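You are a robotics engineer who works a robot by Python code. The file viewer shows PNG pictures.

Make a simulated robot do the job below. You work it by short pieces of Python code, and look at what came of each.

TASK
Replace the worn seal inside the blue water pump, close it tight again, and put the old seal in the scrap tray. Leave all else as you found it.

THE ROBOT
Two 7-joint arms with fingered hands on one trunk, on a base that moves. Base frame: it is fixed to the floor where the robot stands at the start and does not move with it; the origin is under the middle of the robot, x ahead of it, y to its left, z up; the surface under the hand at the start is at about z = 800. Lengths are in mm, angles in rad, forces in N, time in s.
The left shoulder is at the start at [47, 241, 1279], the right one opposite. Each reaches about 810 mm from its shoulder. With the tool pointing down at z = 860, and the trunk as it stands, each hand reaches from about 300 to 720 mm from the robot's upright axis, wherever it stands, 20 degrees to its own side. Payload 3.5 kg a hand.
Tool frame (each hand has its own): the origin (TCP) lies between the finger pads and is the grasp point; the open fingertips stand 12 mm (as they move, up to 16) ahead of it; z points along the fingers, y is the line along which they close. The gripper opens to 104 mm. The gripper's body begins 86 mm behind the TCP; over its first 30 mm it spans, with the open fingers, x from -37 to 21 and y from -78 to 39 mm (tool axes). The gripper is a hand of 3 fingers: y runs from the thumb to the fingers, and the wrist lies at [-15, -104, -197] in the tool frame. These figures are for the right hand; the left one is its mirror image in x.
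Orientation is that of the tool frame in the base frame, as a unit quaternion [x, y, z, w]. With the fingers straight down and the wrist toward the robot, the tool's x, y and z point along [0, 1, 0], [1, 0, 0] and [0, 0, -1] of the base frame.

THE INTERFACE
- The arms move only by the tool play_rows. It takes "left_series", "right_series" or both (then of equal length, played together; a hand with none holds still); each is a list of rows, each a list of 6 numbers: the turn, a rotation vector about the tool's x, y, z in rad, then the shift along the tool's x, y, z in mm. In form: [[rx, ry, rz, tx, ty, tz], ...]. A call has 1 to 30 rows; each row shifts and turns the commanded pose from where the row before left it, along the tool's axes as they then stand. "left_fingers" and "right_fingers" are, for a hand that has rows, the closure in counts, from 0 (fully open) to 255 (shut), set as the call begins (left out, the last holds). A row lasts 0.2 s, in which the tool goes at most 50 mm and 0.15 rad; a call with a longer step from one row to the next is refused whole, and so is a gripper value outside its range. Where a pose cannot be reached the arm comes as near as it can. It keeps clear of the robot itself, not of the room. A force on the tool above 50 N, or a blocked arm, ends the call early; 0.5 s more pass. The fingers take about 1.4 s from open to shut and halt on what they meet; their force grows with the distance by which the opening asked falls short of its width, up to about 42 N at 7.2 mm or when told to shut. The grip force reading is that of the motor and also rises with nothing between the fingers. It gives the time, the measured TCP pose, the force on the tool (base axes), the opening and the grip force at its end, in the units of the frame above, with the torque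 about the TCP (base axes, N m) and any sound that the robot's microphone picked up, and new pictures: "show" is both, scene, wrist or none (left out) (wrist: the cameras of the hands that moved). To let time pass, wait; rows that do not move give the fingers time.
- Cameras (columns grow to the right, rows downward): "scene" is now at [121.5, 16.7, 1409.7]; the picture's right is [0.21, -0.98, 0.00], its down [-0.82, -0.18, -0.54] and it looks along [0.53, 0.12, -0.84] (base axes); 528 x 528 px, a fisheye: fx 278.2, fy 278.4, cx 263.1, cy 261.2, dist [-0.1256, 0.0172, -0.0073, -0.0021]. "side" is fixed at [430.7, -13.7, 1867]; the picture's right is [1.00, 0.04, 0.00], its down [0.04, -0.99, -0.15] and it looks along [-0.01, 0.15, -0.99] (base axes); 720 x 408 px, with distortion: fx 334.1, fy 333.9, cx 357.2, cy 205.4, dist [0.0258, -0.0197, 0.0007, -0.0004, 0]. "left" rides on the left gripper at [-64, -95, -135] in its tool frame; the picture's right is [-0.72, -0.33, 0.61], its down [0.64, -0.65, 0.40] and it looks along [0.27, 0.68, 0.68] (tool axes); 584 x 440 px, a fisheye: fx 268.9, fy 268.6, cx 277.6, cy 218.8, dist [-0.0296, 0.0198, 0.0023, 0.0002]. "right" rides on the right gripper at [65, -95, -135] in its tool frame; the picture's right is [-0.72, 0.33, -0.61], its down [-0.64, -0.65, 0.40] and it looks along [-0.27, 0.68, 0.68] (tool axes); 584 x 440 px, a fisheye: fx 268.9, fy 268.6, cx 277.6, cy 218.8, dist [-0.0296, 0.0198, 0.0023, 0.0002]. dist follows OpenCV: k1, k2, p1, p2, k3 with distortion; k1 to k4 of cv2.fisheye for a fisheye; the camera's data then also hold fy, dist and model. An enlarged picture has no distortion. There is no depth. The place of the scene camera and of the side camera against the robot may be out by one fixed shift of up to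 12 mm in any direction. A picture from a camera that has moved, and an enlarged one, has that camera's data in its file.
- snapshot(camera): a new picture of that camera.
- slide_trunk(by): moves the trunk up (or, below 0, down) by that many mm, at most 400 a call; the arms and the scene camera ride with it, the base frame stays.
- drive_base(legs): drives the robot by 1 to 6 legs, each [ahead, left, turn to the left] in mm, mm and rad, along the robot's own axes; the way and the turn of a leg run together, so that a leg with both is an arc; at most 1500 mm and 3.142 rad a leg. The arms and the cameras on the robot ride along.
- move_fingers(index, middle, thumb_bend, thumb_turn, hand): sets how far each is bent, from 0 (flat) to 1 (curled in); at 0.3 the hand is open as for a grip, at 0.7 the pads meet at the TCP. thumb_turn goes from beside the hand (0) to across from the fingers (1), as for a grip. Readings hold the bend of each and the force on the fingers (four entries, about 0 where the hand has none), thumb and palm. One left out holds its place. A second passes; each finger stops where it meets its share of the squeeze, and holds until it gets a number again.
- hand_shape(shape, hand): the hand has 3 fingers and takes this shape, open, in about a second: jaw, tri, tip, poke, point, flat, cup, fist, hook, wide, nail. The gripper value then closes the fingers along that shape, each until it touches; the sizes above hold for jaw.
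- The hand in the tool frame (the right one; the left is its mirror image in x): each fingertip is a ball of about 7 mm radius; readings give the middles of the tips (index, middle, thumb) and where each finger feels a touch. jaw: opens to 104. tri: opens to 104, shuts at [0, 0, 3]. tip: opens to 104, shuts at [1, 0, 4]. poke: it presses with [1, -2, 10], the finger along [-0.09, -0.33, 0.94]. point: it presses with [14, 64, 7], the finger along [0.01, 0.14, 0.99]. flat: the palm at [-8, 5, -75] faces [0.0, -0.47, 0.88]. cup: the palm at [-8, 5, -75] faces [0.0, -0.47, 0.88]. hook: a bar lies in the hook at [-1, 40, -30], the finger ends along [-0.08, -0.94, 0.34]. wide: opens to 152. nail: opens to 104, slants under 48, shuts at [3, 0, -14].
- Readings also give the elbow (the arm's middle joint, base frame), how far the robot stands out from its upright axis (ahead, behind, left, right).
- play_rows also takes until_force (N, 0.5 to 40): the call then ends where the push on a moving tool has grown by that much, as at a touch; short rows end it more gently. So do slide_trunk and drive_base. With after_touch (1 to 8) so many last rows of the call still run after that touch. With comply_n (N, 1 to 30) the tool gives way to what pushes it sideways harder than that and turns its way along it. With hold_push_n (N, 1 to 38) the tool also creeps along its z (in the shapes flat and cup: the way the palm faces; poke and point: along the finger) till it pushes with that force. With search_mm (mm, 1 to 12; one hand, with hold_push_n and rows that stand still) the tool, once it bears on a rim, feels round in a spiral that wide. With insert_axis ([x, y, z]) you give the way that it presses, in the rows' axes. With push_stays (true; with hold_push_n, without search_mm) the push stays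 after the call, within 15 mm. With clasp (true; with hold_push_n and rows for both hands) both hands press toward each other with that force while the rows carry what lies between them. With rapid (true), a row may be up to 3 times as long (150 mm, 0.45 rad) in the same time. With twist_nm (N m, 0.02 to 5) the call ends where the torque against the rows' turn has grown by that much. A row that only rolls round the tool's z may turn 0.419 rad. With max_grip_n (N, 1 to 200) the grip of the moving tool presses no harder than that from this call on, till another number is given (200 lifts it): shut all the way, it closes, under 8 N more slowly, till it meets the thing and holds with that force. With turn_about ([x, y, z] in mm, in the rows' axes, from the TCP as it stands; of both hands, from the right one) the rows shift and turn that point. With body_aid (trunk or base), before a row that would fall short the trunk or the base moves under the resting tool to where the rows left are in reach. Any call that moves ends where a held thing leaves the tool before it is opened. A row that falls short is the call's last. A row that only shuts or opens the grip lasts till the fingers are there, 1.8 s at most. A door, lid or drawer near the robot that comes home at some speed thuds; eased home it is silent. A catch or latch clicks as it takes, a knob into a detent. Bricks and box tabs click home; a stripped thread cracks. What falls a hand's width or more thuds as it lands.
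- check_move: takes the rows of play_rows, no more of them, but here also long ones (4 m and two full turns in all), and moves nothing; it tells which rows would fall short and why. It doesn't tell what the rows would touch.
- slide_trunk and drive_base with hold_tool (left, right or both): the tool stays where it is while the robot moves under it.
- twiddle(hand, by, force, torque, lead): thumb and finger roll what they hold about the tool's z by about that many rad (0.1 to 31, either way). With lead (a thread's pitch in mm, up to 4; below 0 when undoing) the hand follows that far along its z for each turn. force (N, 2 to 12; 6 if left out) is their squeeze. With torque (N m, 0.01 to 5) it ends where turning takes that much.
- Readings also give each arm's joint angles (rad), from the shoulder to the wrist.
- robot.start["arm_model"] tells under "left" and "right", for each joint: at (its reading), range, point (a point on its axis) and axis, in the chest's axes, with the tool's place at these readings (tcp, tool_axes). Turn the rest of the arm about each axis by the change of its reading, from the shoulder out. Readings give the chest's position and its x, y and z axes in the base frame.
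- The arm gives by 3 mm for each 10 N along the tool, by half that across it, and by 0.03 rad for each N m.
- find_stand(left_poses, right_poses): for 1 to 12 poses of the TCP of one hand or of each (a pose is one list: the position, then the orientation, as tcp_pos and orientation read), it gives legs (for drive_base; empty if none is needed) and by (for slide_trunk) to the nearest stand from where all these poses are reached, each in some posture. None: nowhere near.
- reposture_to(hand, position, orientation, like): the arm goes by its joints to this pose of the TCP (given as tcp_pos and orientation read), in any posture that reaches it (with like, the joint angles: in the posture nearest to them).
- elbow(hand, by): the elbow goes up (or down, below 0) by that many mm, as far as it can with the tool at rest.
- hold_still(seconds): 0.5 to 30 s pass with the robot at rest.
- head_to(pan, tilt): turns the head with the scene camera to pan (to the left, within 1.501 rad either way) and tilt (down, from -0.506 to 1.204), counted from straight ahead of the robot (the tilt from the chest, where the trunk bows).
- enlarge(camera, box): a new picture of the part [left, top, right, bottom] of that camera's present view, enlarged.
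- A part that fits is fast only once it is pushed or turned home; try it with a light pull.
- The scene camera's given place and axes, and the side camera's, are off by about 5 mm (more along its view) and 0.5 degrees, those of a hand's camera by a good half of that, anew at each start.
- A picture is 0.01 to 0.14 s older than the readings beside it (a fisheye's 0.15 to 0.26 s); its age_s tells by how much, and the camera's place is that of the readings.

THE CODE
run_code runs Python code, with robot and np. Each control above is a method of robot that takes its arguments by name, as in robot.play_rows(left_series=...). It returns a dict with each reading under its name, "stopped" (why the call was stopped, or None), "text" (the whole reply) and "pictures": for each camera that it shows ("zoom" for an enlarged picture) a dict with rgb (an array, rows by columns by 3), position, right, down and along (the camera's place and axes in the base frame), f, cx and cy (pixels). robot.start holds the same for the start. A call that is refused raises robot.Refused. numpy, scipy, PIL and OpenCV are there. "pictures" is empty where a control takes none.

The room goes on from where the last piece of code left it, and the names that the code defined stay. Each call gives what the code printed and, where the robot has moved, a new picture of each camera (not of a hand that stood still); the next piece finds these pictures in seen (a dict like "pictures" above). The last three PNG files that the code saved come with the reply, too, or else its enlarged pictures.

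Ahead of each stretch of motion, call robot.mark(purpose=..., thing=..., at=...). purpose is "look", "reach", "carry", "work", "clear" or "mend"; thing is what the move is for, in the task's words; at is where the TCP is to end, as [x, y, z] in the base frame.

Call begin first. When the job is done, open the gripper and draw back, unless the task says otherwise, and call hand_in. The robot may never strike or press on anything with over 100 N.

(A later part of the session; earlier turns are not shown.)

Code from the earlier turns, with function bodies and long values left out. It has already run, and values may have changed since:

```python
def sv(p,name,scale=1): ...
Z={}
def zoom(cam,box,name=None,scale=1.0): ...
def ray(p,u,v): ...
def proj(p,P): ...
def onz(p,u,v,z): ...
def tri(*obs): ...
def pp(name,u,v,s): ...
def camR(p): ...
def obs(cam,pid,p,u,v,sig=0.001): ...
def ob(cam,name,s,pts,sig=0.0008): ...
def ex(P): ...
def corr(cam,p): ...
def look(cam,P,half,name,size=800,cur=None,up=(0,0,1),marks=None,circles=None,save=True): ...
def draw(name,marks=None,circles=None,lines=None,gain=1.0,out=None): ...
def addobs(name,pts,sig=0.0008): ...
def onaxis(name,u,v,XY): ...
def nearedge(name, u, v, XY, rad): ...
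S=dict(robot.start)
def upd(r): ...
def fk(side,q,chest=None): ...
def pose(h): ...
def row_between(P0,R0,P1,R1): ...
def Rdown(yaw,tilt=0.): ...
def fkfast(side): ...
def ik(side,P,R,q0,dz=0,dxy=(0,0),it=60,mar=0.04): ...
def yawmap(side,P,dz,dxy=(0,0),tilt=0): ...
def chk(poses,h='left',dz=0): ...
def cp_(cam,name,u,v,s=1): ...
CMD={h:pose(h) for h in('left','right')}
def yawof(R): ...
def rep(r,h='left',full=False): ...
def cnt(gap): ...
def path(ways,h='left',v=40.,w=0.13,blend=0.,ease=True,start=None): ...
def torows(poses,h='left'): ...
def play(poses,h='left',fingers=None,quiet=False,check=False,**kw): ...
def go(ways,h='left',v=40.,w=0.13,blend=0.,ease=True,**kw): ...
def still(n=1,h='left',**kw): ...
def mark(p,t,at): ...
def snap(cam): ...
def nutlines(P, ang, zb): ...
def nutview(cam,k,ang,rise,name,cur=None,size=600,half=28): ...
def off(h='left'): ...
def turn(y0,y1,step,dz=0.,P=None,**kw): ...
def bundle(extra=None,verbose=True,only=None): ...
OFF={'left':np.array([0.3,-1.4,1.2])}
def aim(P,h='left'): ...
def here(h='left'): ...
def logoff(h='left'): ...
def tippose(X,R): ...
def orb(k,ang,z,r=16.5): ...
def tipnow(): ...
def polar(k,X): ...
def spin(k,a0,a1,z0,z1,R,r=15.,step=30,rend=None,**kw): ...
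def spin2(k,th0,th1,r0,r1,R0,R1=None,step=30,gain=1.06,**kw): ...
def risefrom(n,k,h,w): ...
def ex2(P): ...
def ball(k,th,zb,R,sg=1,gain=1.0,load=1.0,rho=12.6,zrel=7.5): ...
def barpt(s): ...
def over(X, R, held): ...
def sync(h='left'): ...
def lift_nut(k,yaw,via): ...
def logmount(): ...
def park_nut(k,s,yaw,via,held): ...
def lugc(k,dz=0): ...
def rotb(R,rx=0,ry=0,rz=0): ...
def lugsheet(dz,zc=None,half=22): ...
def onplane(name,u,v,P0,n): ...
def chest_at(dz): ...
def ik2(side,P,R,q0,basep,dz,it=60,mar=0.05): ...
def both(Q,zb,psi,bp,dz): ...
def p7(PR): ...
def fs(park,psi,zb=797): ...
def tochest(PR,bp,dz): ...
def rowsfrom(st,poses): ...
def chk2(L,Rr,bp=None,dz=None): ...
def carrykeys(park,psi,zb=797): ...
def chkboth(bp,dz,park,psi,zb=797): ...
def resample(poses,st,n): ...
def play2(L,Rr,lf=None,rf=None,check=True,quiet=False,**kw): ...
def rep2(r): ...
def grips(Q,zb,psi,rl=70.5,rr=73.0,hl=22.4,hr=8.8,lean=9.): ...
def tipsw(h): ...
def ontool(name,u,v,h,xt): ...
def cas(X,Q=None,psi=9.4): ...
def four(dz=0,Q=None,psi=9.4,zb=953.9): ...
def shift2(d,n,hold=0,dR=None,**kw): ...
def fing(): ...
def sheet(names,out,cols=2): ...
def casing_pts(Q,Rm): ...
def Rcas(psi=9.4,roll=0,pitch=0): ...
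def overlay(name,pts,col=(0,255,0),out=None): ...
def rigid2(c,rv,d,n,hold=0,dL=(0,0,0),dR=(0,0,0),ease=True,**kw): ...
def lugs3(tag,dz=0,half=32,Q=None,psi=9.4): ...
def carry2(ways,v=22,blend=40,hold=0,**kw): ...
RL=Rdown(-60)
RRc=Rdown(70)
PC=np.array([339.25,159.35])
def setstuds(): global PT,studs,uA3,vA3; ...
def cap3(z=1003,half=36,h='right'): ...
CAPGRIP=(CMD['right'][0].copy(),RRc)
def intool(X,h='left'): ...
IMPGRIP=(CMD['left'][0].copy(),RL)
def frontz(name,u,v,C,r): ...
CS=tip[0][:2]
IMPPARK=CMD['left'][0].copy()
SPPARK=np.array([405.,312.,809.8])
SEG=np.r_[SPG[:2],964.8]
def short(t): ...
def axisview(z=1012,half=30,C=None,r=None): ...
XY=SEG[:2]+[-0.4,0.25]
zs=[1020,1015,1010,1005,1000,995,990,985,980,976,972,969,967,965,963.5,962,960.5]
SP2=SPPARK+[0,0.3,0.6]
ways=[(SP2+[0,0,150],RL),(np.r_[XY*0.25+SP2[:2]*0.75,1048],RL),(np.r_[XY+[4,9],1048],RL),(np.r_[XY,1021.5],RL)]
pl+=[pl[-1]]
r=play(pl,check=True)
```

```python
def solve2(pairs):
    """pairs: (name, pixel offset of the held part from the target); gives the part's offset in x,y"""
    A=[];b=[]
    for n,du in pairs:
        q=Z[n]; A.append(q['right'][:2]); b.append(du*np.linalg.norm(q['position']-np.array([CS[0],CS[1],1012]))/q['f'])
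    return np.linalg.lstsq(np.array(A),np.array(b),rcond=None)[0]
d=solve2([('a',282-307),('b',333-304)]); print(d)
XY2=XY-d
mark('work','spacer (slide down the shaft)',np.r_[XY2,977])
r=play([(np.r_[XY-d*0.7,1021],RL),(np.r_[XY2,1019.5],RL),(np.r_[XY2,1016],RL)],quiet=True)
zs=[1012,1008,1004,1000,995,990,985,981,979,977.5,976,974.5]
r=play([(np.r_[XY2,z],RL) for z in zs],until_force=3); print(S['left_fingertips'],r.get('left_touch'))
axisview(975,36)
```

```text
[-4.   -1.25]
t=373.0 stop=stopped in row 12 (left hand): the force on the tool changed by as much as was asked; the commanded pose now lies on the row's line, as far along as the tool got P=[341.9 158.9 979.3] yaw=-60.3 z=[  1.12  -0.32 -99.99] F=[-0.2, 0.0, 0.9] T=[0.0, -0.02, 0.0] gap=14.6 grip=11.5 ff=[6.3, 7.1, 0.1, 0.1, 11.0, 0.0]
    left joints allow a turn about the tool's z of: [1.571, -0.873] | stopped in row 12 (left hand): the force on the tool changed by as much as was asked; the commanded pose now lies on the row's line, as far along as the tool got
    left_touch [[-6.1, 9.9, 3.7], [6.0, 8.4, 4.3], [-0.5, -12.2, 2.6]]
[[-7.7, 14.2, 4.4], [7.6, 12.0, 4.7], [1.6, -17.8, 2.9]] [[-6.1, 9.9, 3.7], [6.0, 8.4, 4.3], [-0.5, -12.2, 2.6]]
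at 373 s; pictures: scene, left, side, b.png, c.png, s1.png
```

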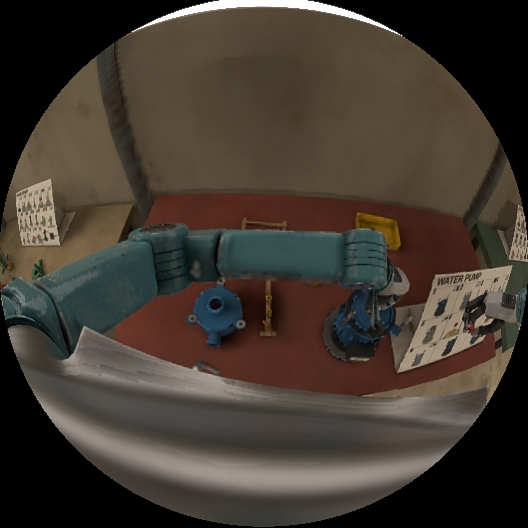

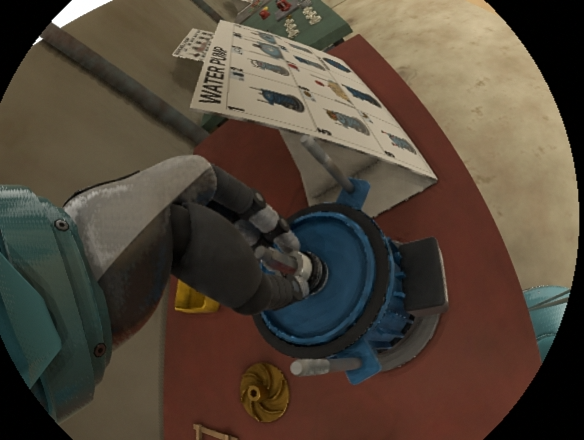

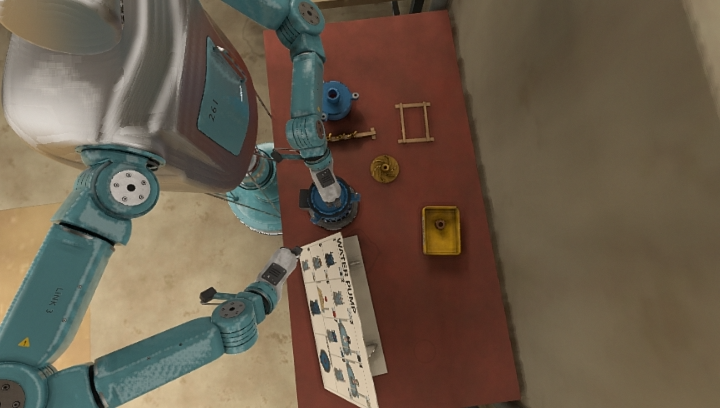

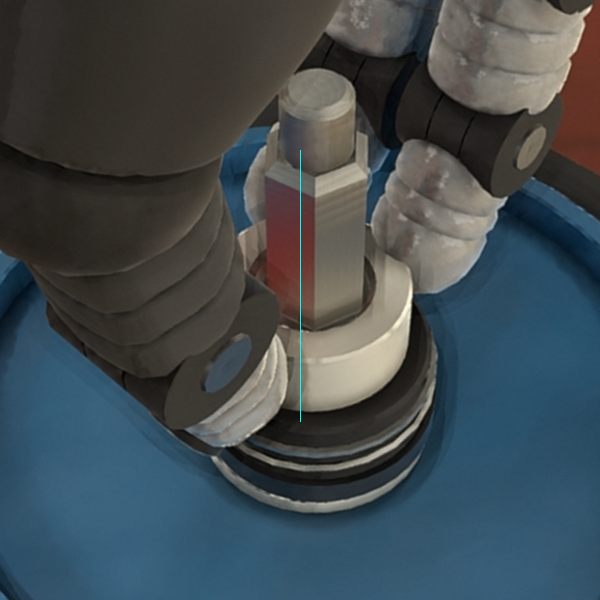

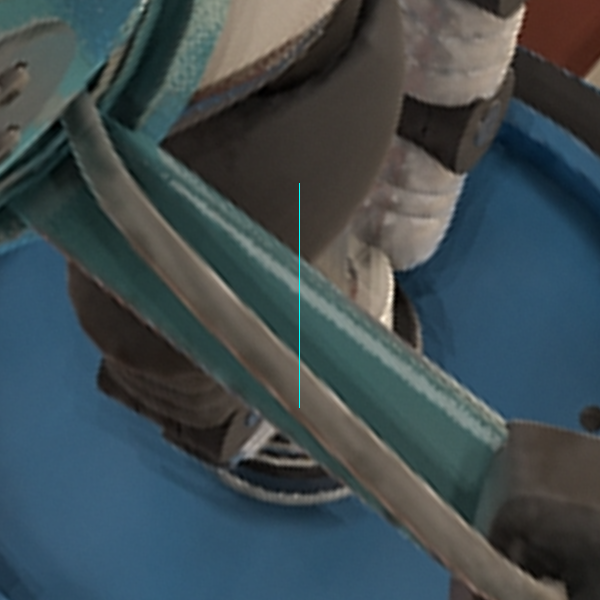

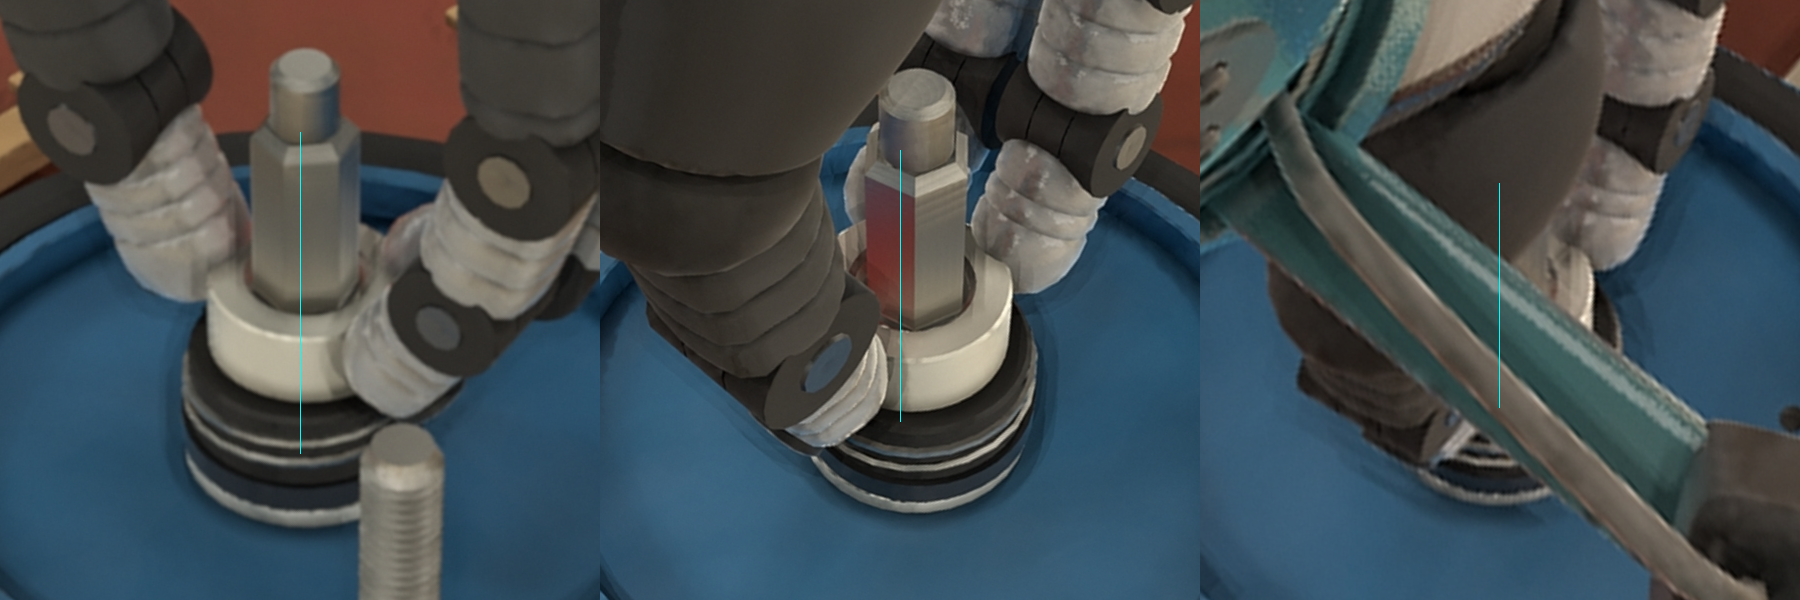

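```python
CMD['left']=(np.r_[XY2,977.4],RL); OFF['left']=np.array([1.2,-1.6,1.9])
mark('clear','spacer',np.r_[XY2,1046])
r=still(1,fingers=cnt(44),quiet=True)
IP2=IMPPARK+[0,0.3,0.6]
mark('reach','impeller',IP2)
ways=[(np.r_[XY2,1046],RL),(np.r_[XY2*0.35+IP2[:2]*0.65,1046],RL),(IP2+[0,0,110],RL),(IP2+[0,0,14],RL)]
pl=path(ways,v=40,blend=18)+[(IP2+[0,0,z],RL) for z in(7,2.5,0.5,0,0)]
r=play(pl,check=True,max_grip_n=24)
look('left',[IMPPARK[0],IMPPARK[1],815],60,'a',size=600); look('scene',[IMPPARK[0],IMPPARK[1],815],60,'b',size=600)
look('scene',[PC[0],PC[1],975],40,'c',size=600); look('right',[PC[0],PC[1],975],40,'d',size=600)
sheet(list('abcd')+['stack_c','stack_d'],'s1',2)
```

```text
t=378.2 stop=None P=[503.3 283.2 823.3] yaw=-60.3 z=[  1.07  -0.13 -99.99] F=[-0.3, -0.3, -0.7] T=[-0.02, -0.02, 0.0] gap=42.4 grip=0.1 ff=[0.0, 0.0, 0.0, 0.0, 0.0, 0.1]
    left joints allow a turn about the tool's z of: [0.0, 0.0]
at 378 s; pictures: scene, left, side, c.png, d.png, s1.png
```

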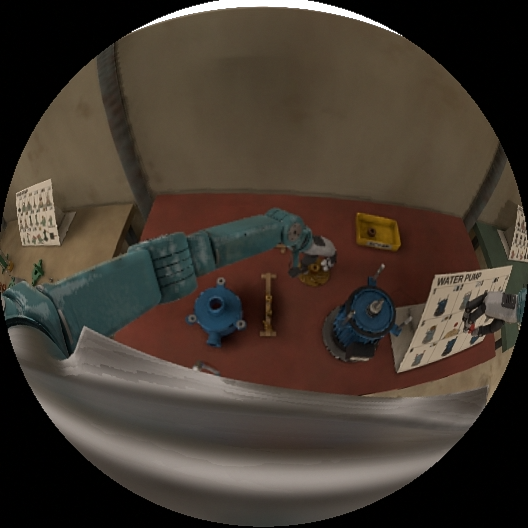

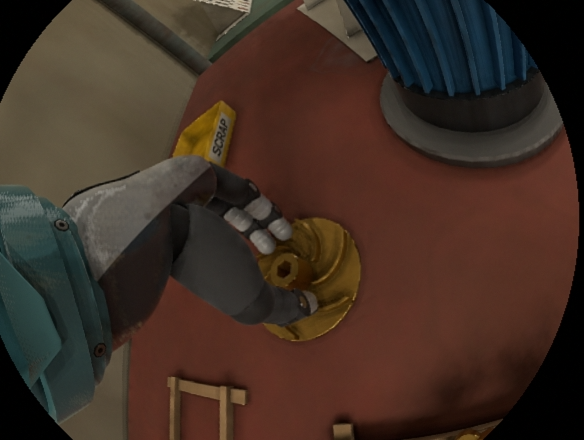

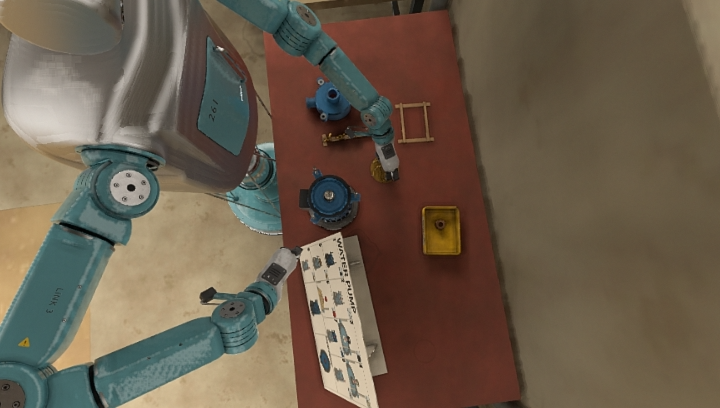

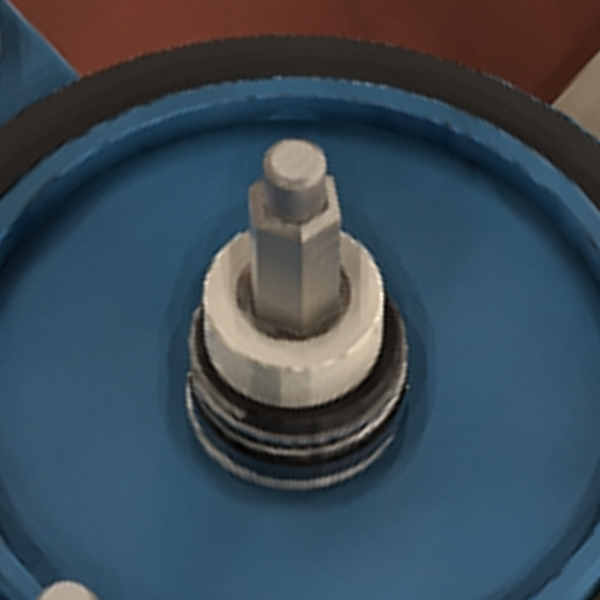

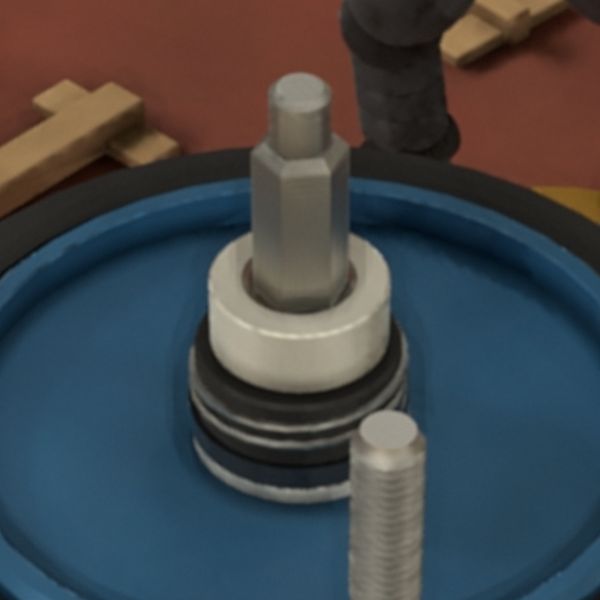

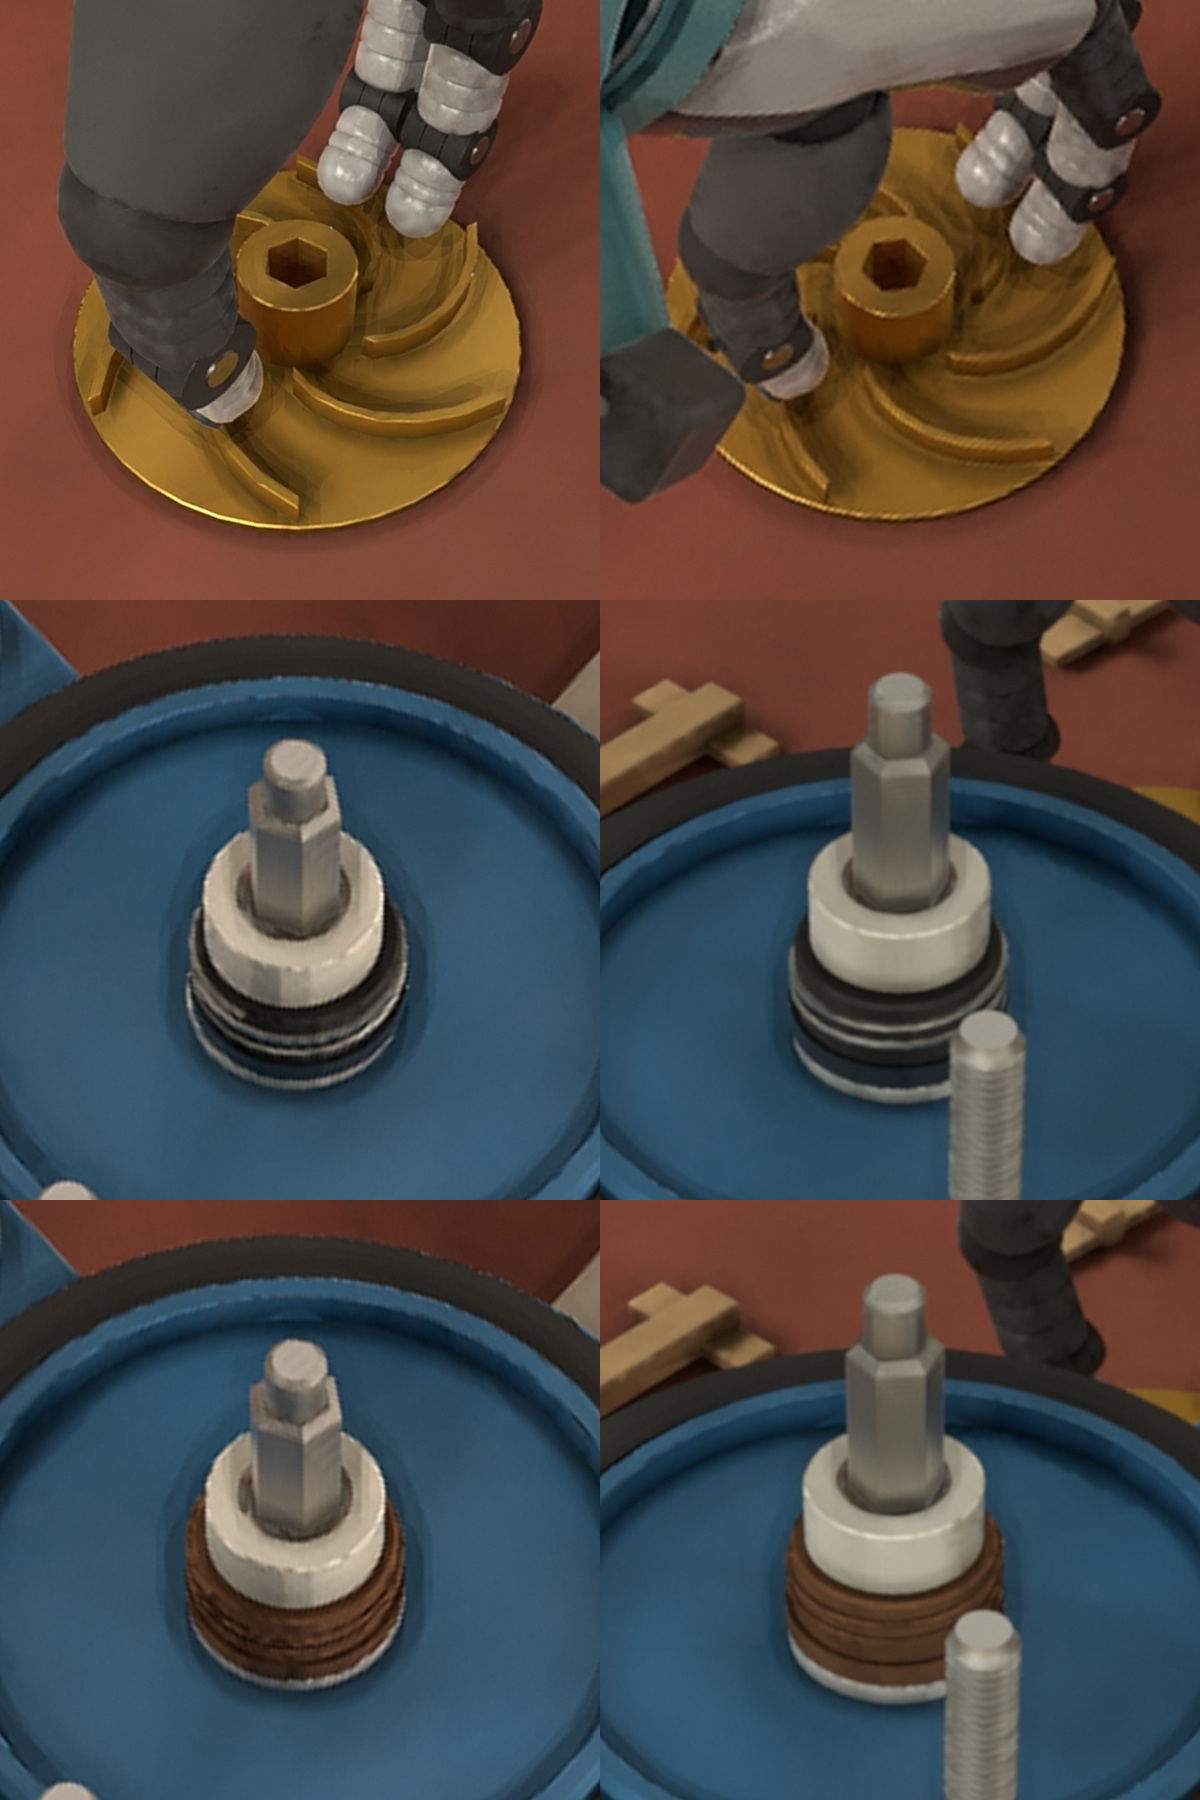

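```python
r=still(1,fingers=255,max_grip_n=24); r=still(1,quiet=True); print(S['left_fingertips'],r.get('left_touch'))
XY3=IMPGRIP[0][:2]+[0,0.3]
mark('carry','impeller',np.r_[XY3,997])
ways=[(IP2+[0,0,110],RL),(np.r_[XY3*0.3+IP2[:2]*0.7,1062],RL),(np.r_[XY3+[4,3],1062],RL),(np.r_[XY3,1032],RL)]
pl=path(ways,v=34,blend=14); pl+=[pl[-1]]*2
r=play(pl,check=True); print(S['left_fingertips'])
def impview(z,half=62):
    for cam,n in(('right','a'),('left','b')):
        look(cam,[CS[0],CS[1],z],half,n,size=900,save=False); draw(n,lines=[([CS[0],CS[1],z-60],[CS[0],CS[1],z+45])])
    sheet(list('ab'),'s1',2)
impview(1000)
```

```text
t=379.9 stop=None P=[503.2 283.2 823.3] yaw=-60.3 z=[  1.07  -0.13 -99.99] F=[0.0, -0.1, 0.2] T=[-0.03, -0.01, 0.01] gap=14.7 grip=16.7 ff=[5.2, 6.3, 0.1, 0.1, 11.3, 0.0]
    left joints allow a turn about the tool's z of: [0.0, 0.0]
    left_mean force [-0.17, 0.06, 0.07]
    left_touch [[-5.1, 6.7, 4.0], [7.3, 9.6, 4.1], [0.9, -12.8, 2.7]]
[[-8.1, 10.8, 4.2], [9.3, 13.8, 3.5], [0.4, -17.9, 3.3]] [[-5.5, 6.9, 3.3], [6.5, 10.2, 3.7], [0.2, -13.2, 3.0]]
t=383.8 stop=None P=[ 337.7  158.  1033.7] yaw=-60.3 z=[  1.07  -0.13 -99.99] F=[0.1, -0.4, -3.2] T=[0.0, 0.0, 0.03] gap=13.0 grip=24.0 ff=[8.7, 16.5, 0.0, 0.0, 20.5, 0.1]
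    left joints allow a turn about the tool's z of: [1.571, -1.047]
    left_mean force [-0.23, 0.17, -2.59]
    left_touch [[-5.7, 6.5, 3.5], [7.3, 10.8, 4.0], [2.1, -12.1, 3.1]]
[[-9.4, 8.3, 2.7], [9.3, 13.8, 3.5], [-0.4, -17.5, 2.7]]
at 384 s; pictures: scene, left, side, a.png, b.png, s1.png
```

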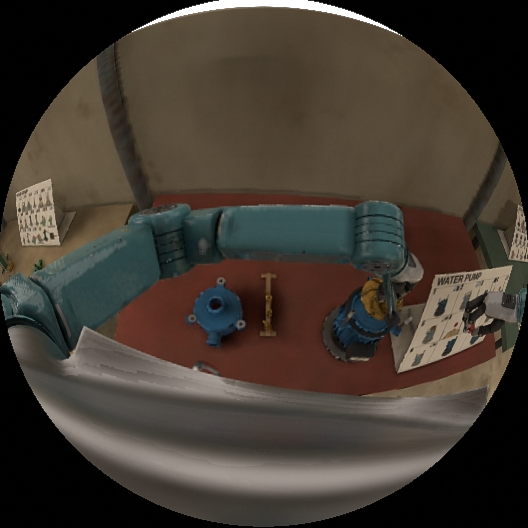

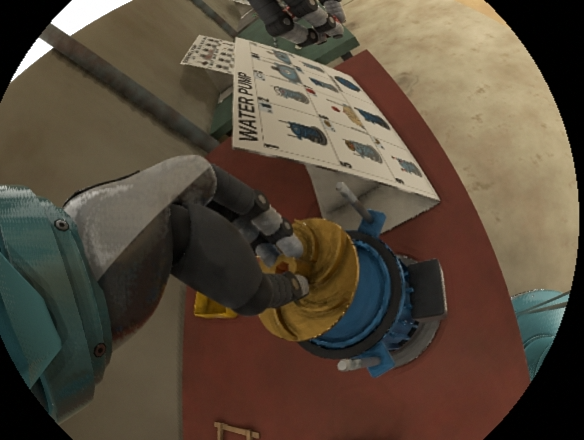

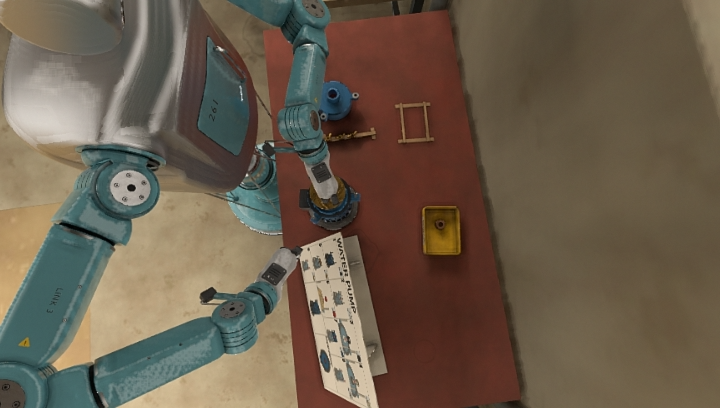

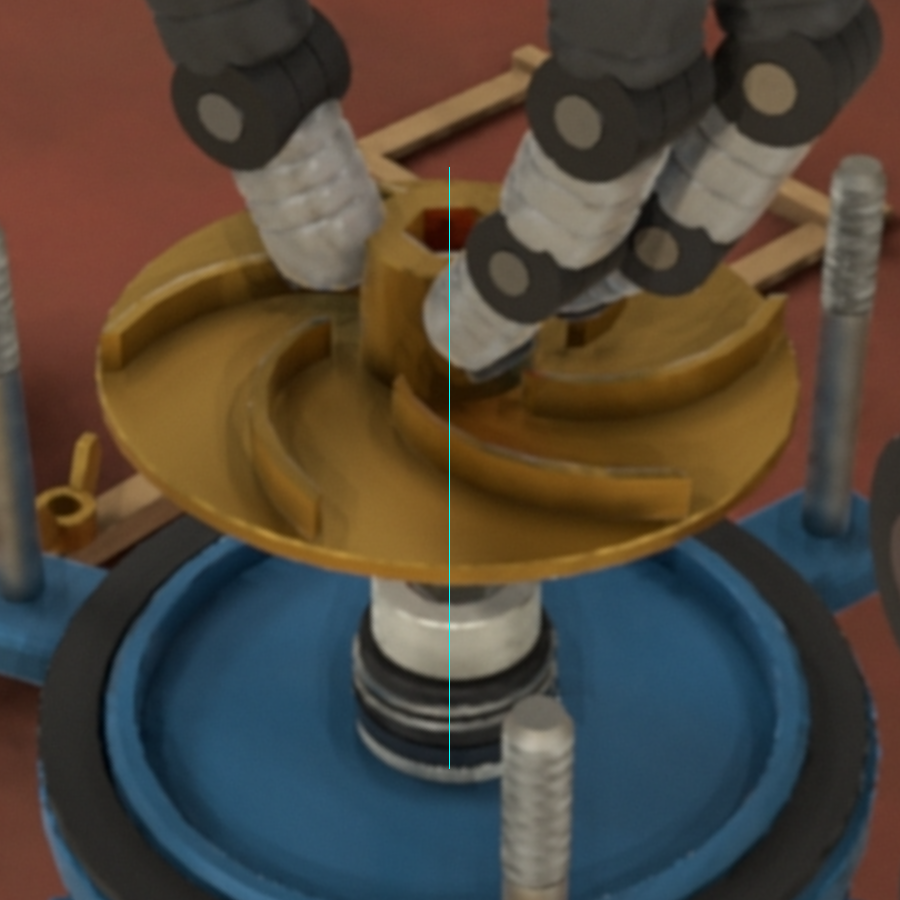

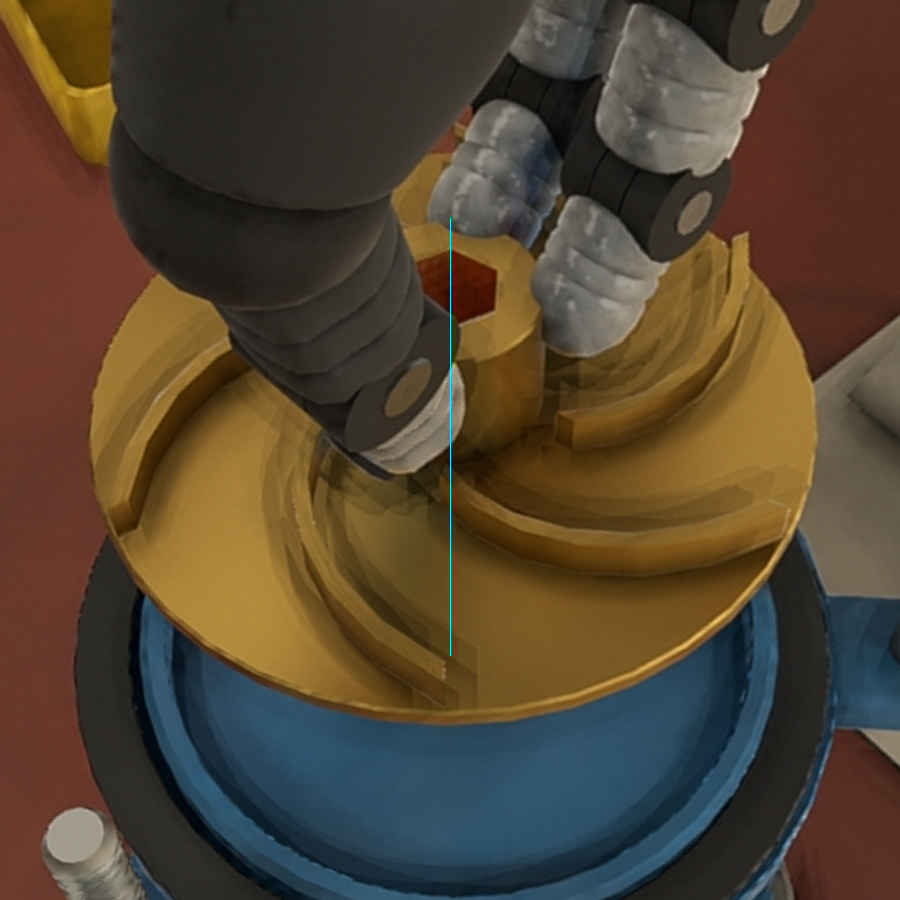

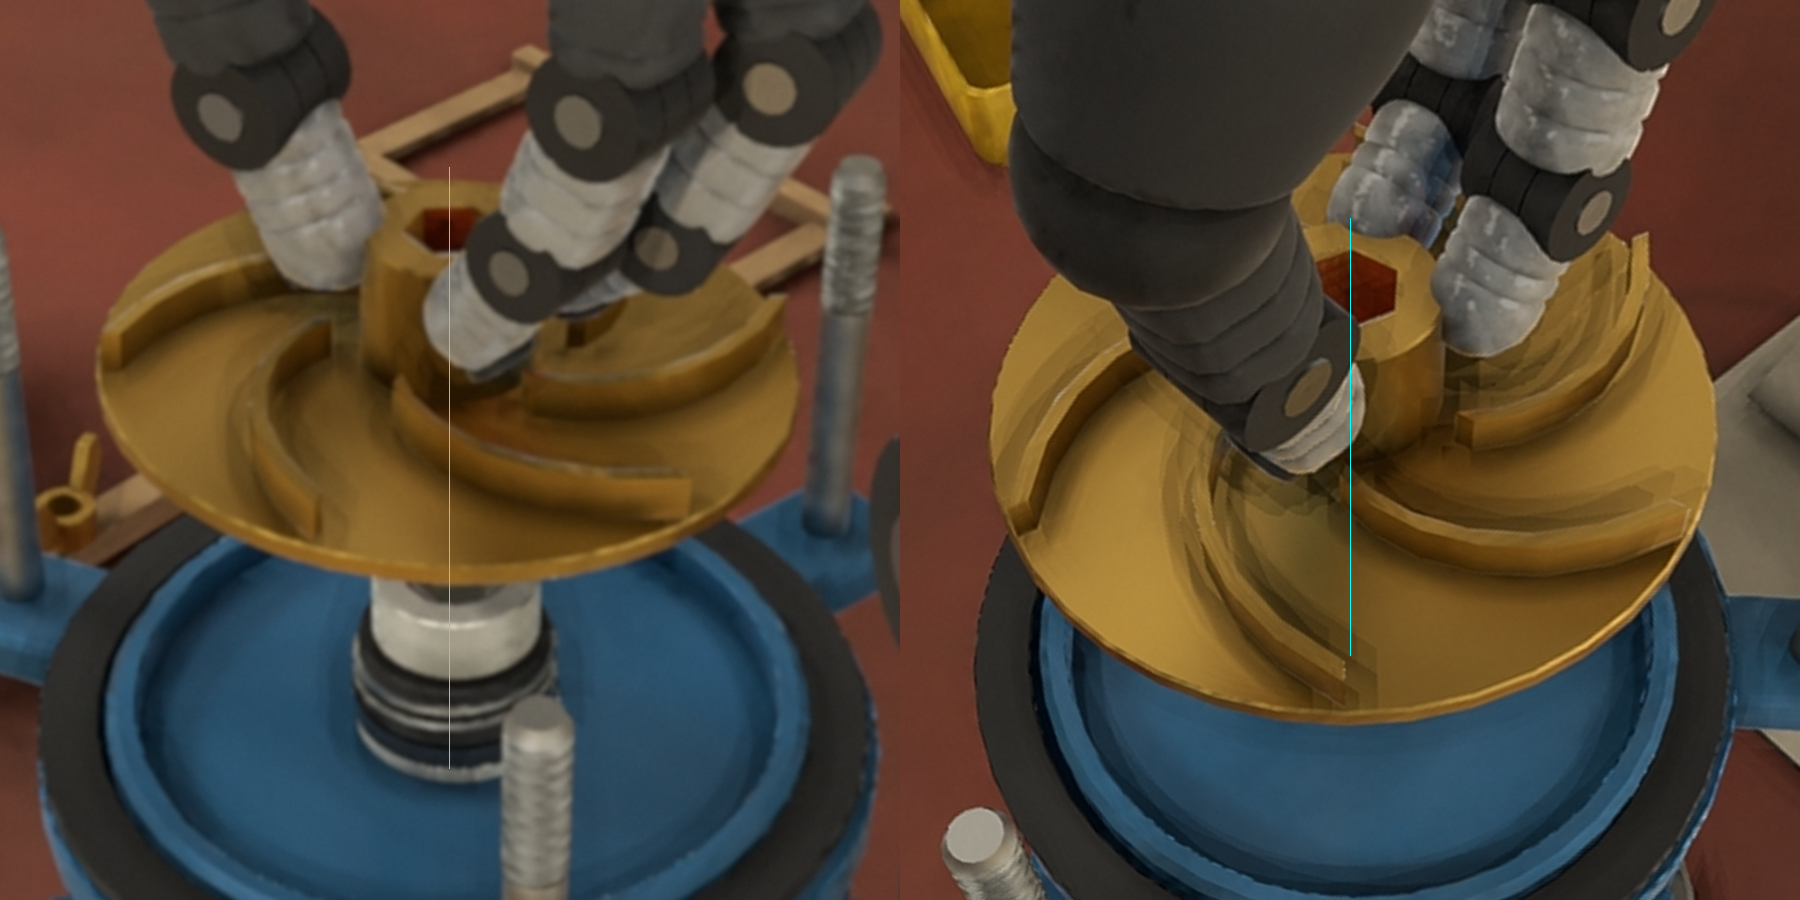

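```python
def heading(a,b): return np.degrees(np.arctan2(b[1]-a[1],b[0]-a[0]))
zp=1033.7-19.5+2.5
cN=(onz(Z['b'],90,440,zp)+onz(Z['b'],817,440,zp))/2
v=[onz(Z['b'],u,w,1036) for u,w in((452,249),(496,267),(496,310))]; print('edges',heading(v[0],v[1])%60,heading(v[1],v[2])%60)
def vane(q,uL,uR,vv,ut,vt,z):
    c=onz(q,(uL+uR)/2,vv,z); t=onz(q,ut,vt,z); r=q['right'][:2]/np.linalg.norm(q['right'][:2]); f=np.array([-r[1],r[0]])
    return heading([0,0],-f)+np.degrees(np.arcsin(((t-c)[:2]@r)/45.5))
print('vane now',vane(Z['b'],90,817,440,445,700,zp),'orig',vane(Z['imp0_left'],146,469,330,306,465,980.5))
d=np.linalg.solve(np.array([Z['a']['right'][:2],Z['b']['right'][:2]]),[-1.27,-1.1]); print(d)
XY4=XY3-d; RI=Rdown(-60+1.0)
mark('work','impeller (slide onto the hex)',np.r_[XY4,997])
r=play([(np.r_[XY4,1030],RI),(np.r_[XY4,1027],RI)],quiet=True)
zs=[1024,1021.5,1019.5,1017.5,1015,1012,1008,1004,1001,999,997.5,996,994.5,993]
r=play([(np.r_[XY4,z],RI) for z in zs],until_force=6); print(S['left_fingertips'],r.get('left_touch'))
impview(990)
```

```text
edges 34.8507472649151 32.93617056830925
vane now 152.7058785955381 orig 152.90130778512565
[-0.5   1.47]
t=388.2 stop=stopped in row 14 (left hand): the force on the tool changed by as much as was asked; the commanded pose now lies on the row's line, as far along as the tool got P=[338.4 155.5 999.2] yaw=-59.5 z=[  1.12  -0.32 -99.99] F=[0.4, -0.4, -0.4] T=[-0.01, 0.03, 0.03] gap=13.5 grip=23.6 ff=[8.4, 17.1, 0.1, 0.0, 21.5, 0.0]
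    left joints allow a turn about the tool's z of: [1.571, -1.047] | stopped in row 14 (left hand): the force on the tool changed by as much as was asked; the commanded pose now lies on the row's line, as far along as the tool got
    left_touch [[-6.0, 6.1, 3.1], [6.8, 9.0, 2.5], [-2.0, -13.3, 3.3]]
[[-8.7, 9.9, 3.3], [8.2, 12.9, 2.3], [-4.2, -16.4, 2.6]] [[-6.0, 6.1, 3.1], [6.8, 9.0, 2.5], [-2.0, -13.3, 3.3]]
at 388 s; pictures: scene, left, side, a.png, b.png, s1.png
```

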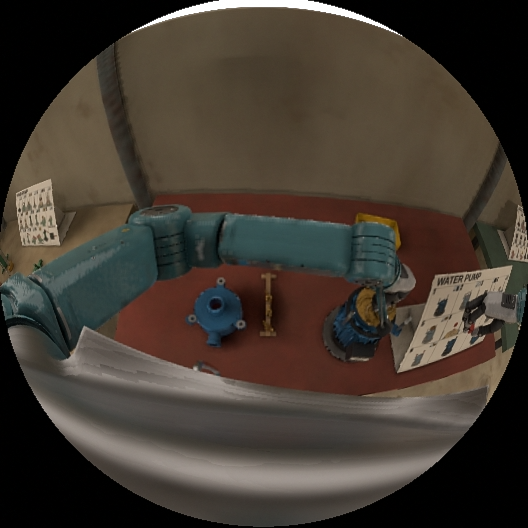

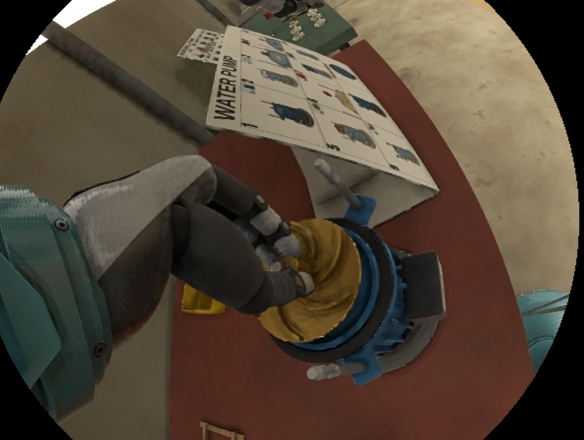

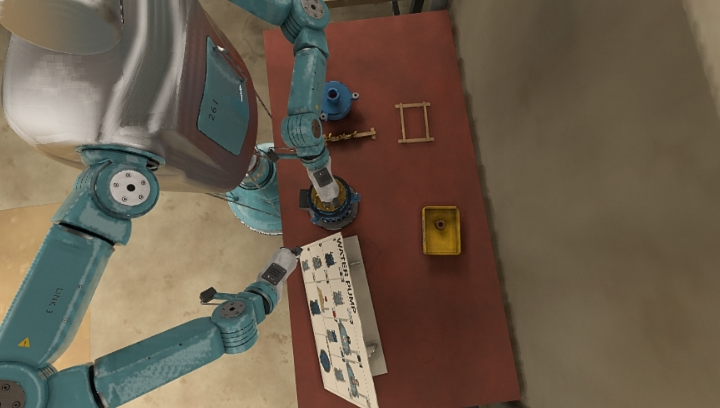

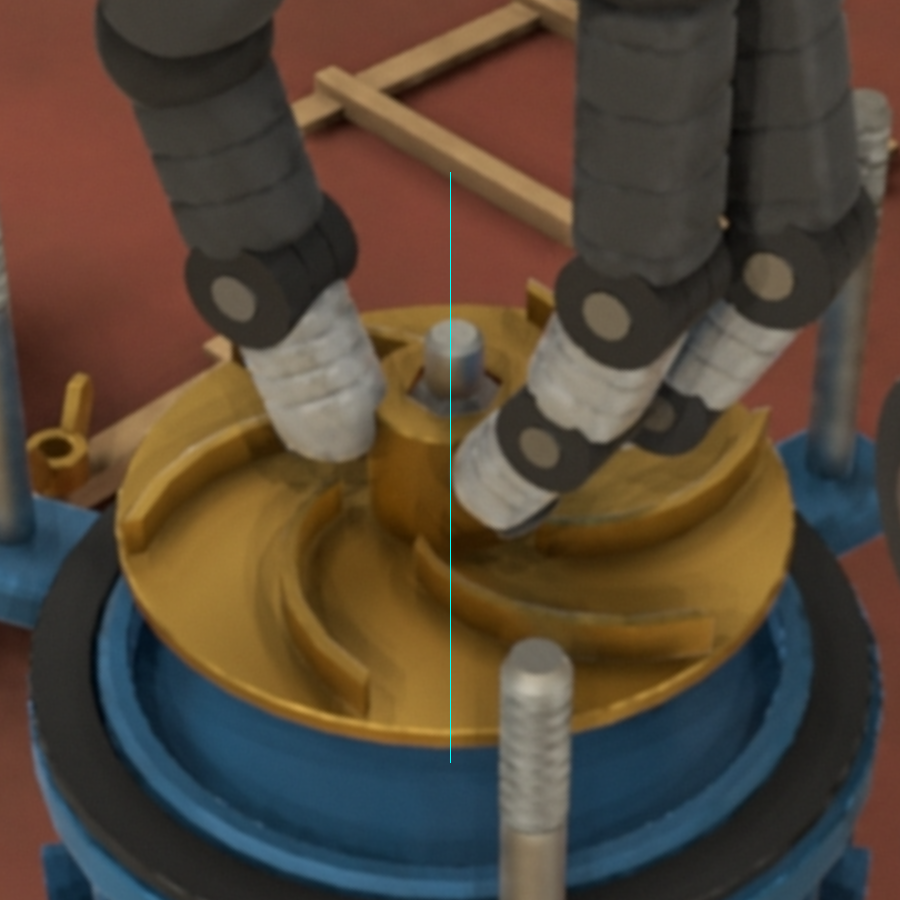

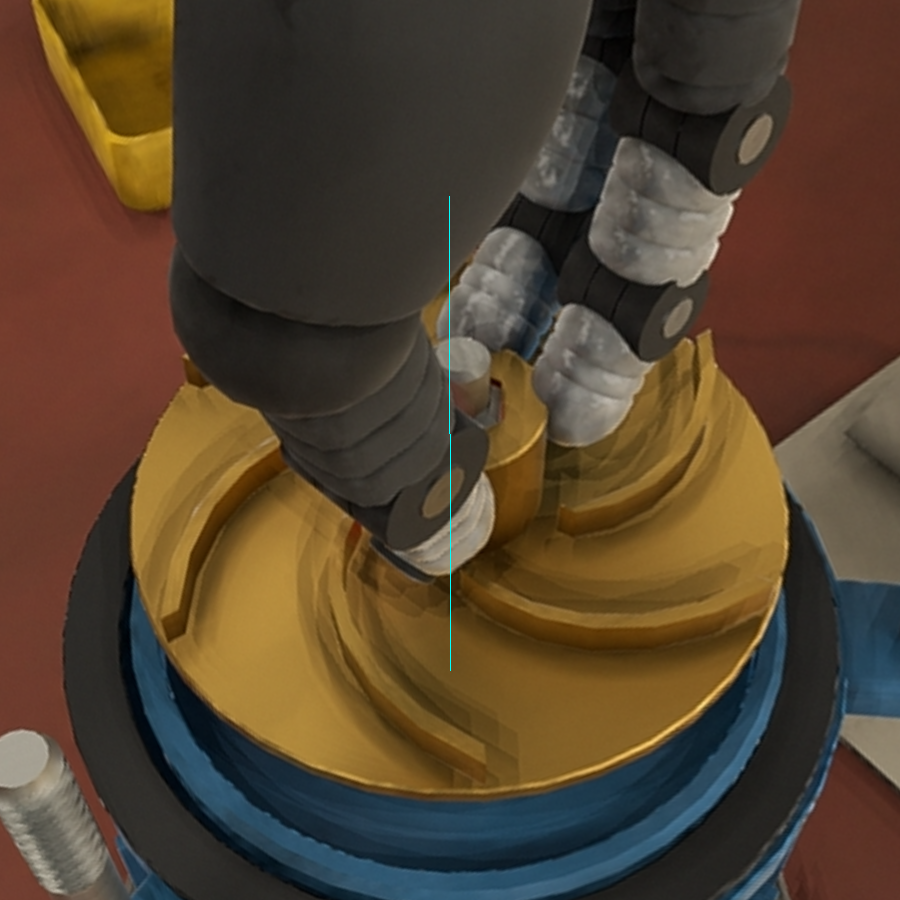

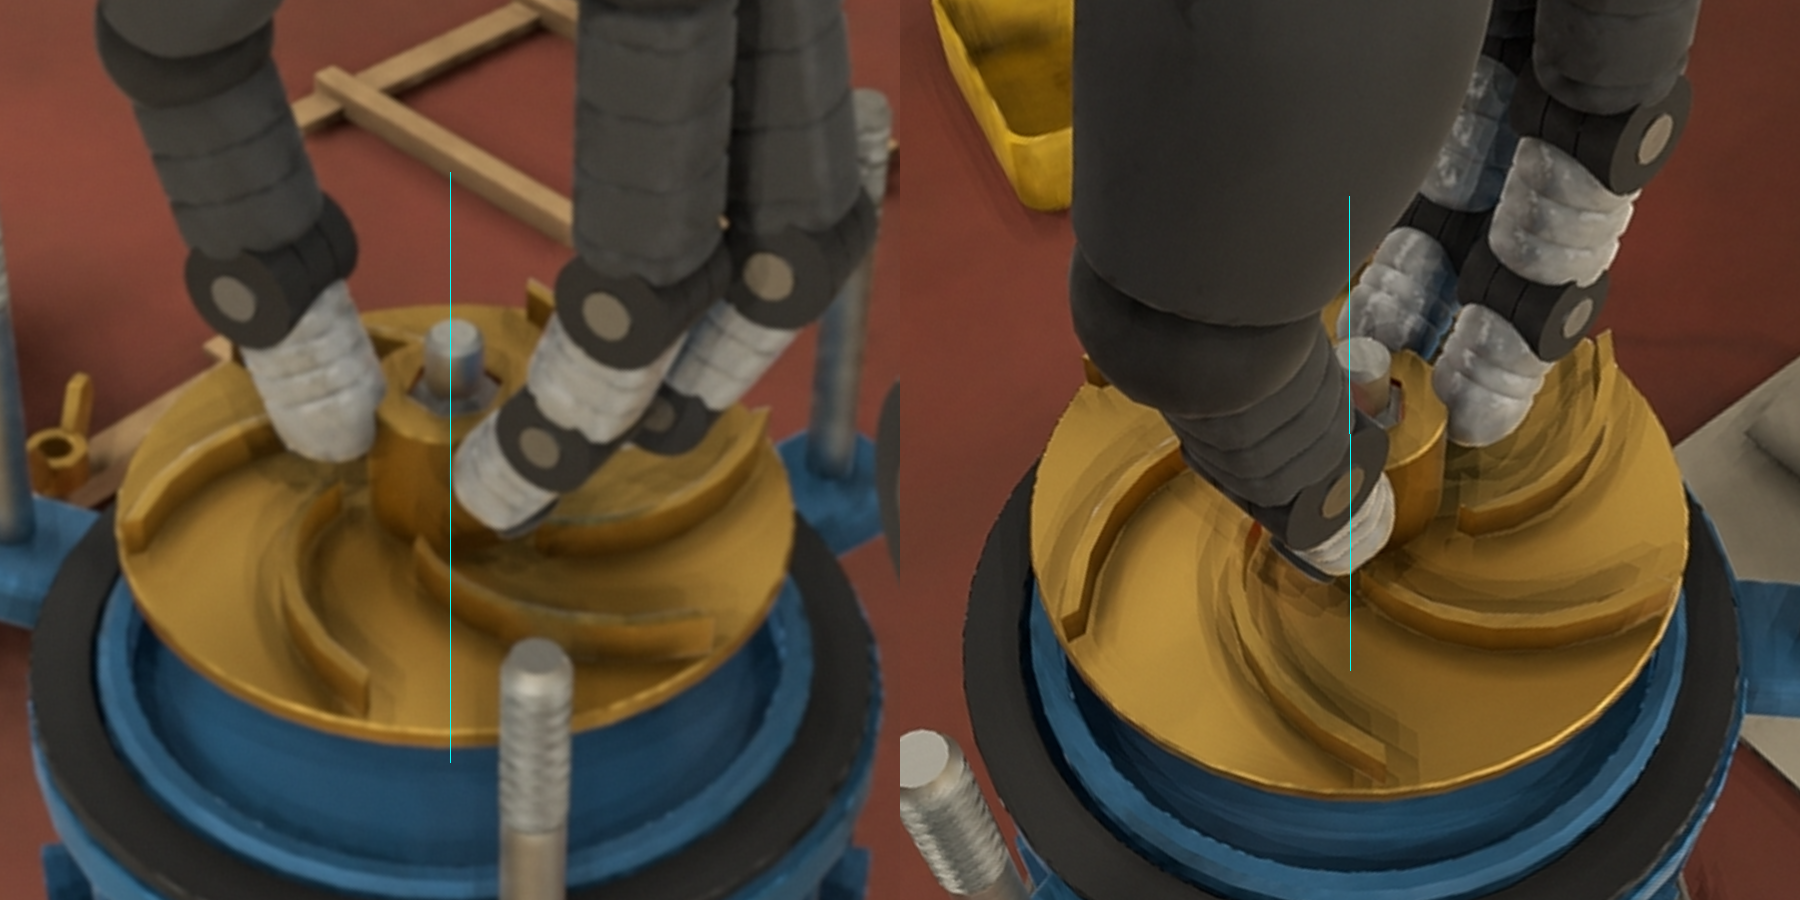

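```python
CMD['left']=(np.r_[XY4,997.3],RI); OFF['left']=np.array([1.2,-1.6,1.9])
mark('clear','impeller',np.r_[XY4,1046])
r=still(1,fingers=cnt(46),quiet=True)
LW=np.array([345.,470,965])
L=path([(np.r_[XY4,1050],RI),(np.array([343,300,1050.]),RL),(LW,RL)],'left',v=40,blend=18)
CG=CAPGRIP[0]
Rr=path([(CG+[-6,-14,45],RRc),(CG+[0,0,12.5],RRc)],'right',v=30,blend=14)
k=5; Rr=[CMD['right']]*k+Rr+[Rr[-1]]*2; L=L+[L[-1]]*(len(Rr)-len(L)); print(len(L),len(Rr))
mark('carry','red cap (over the shaft tip)',CG+OFF['right'])
r=play2(L,Rr)
axisview(1010,26)
```

```text
17 17
t 393.3 stop None
 l: P=[347.7 467.  966.3] d=[ 2.7 -3.   1.3] yaw=-60.3 z=[ 0.54 -0.48] F=[0.1, 0.1, 0.4] T=[0.03, -0.01, -0.03] gap=46.4 grip=0.1 ff=[0.0, 0.0, 0.1, 0.0, 0.0, 0.1] elbow=[171.7, 803.7, 1213.1]
 r: P=[ 339.1  159.1 1021.1] d=[ 0.35  1.65 -0.4 ] yaw=70.1 z=[-0.32  0.46] F=[0.4, 0.4, -0.4] T=[0.0, -0.01, -0.01] gap=14.6 grip=11.2 ff=[3.0, 6.9, 0.0, 0.0, 9.3, 0.0] elbow=[144.6, -159.6, 1198.6]
    touch [[5.5, 5.9, 3.3], [-8.4, 10.4, 3.0], [-0.5, -10.0, 1.7]] tips [[8.1, 10.4, 4.0], [-8.5, 14.3, 2.8], [0.6, -15.9, 2.0]]
at 393 s; pictures: scene, right, left, side, b.png, c.png, s1.png
```

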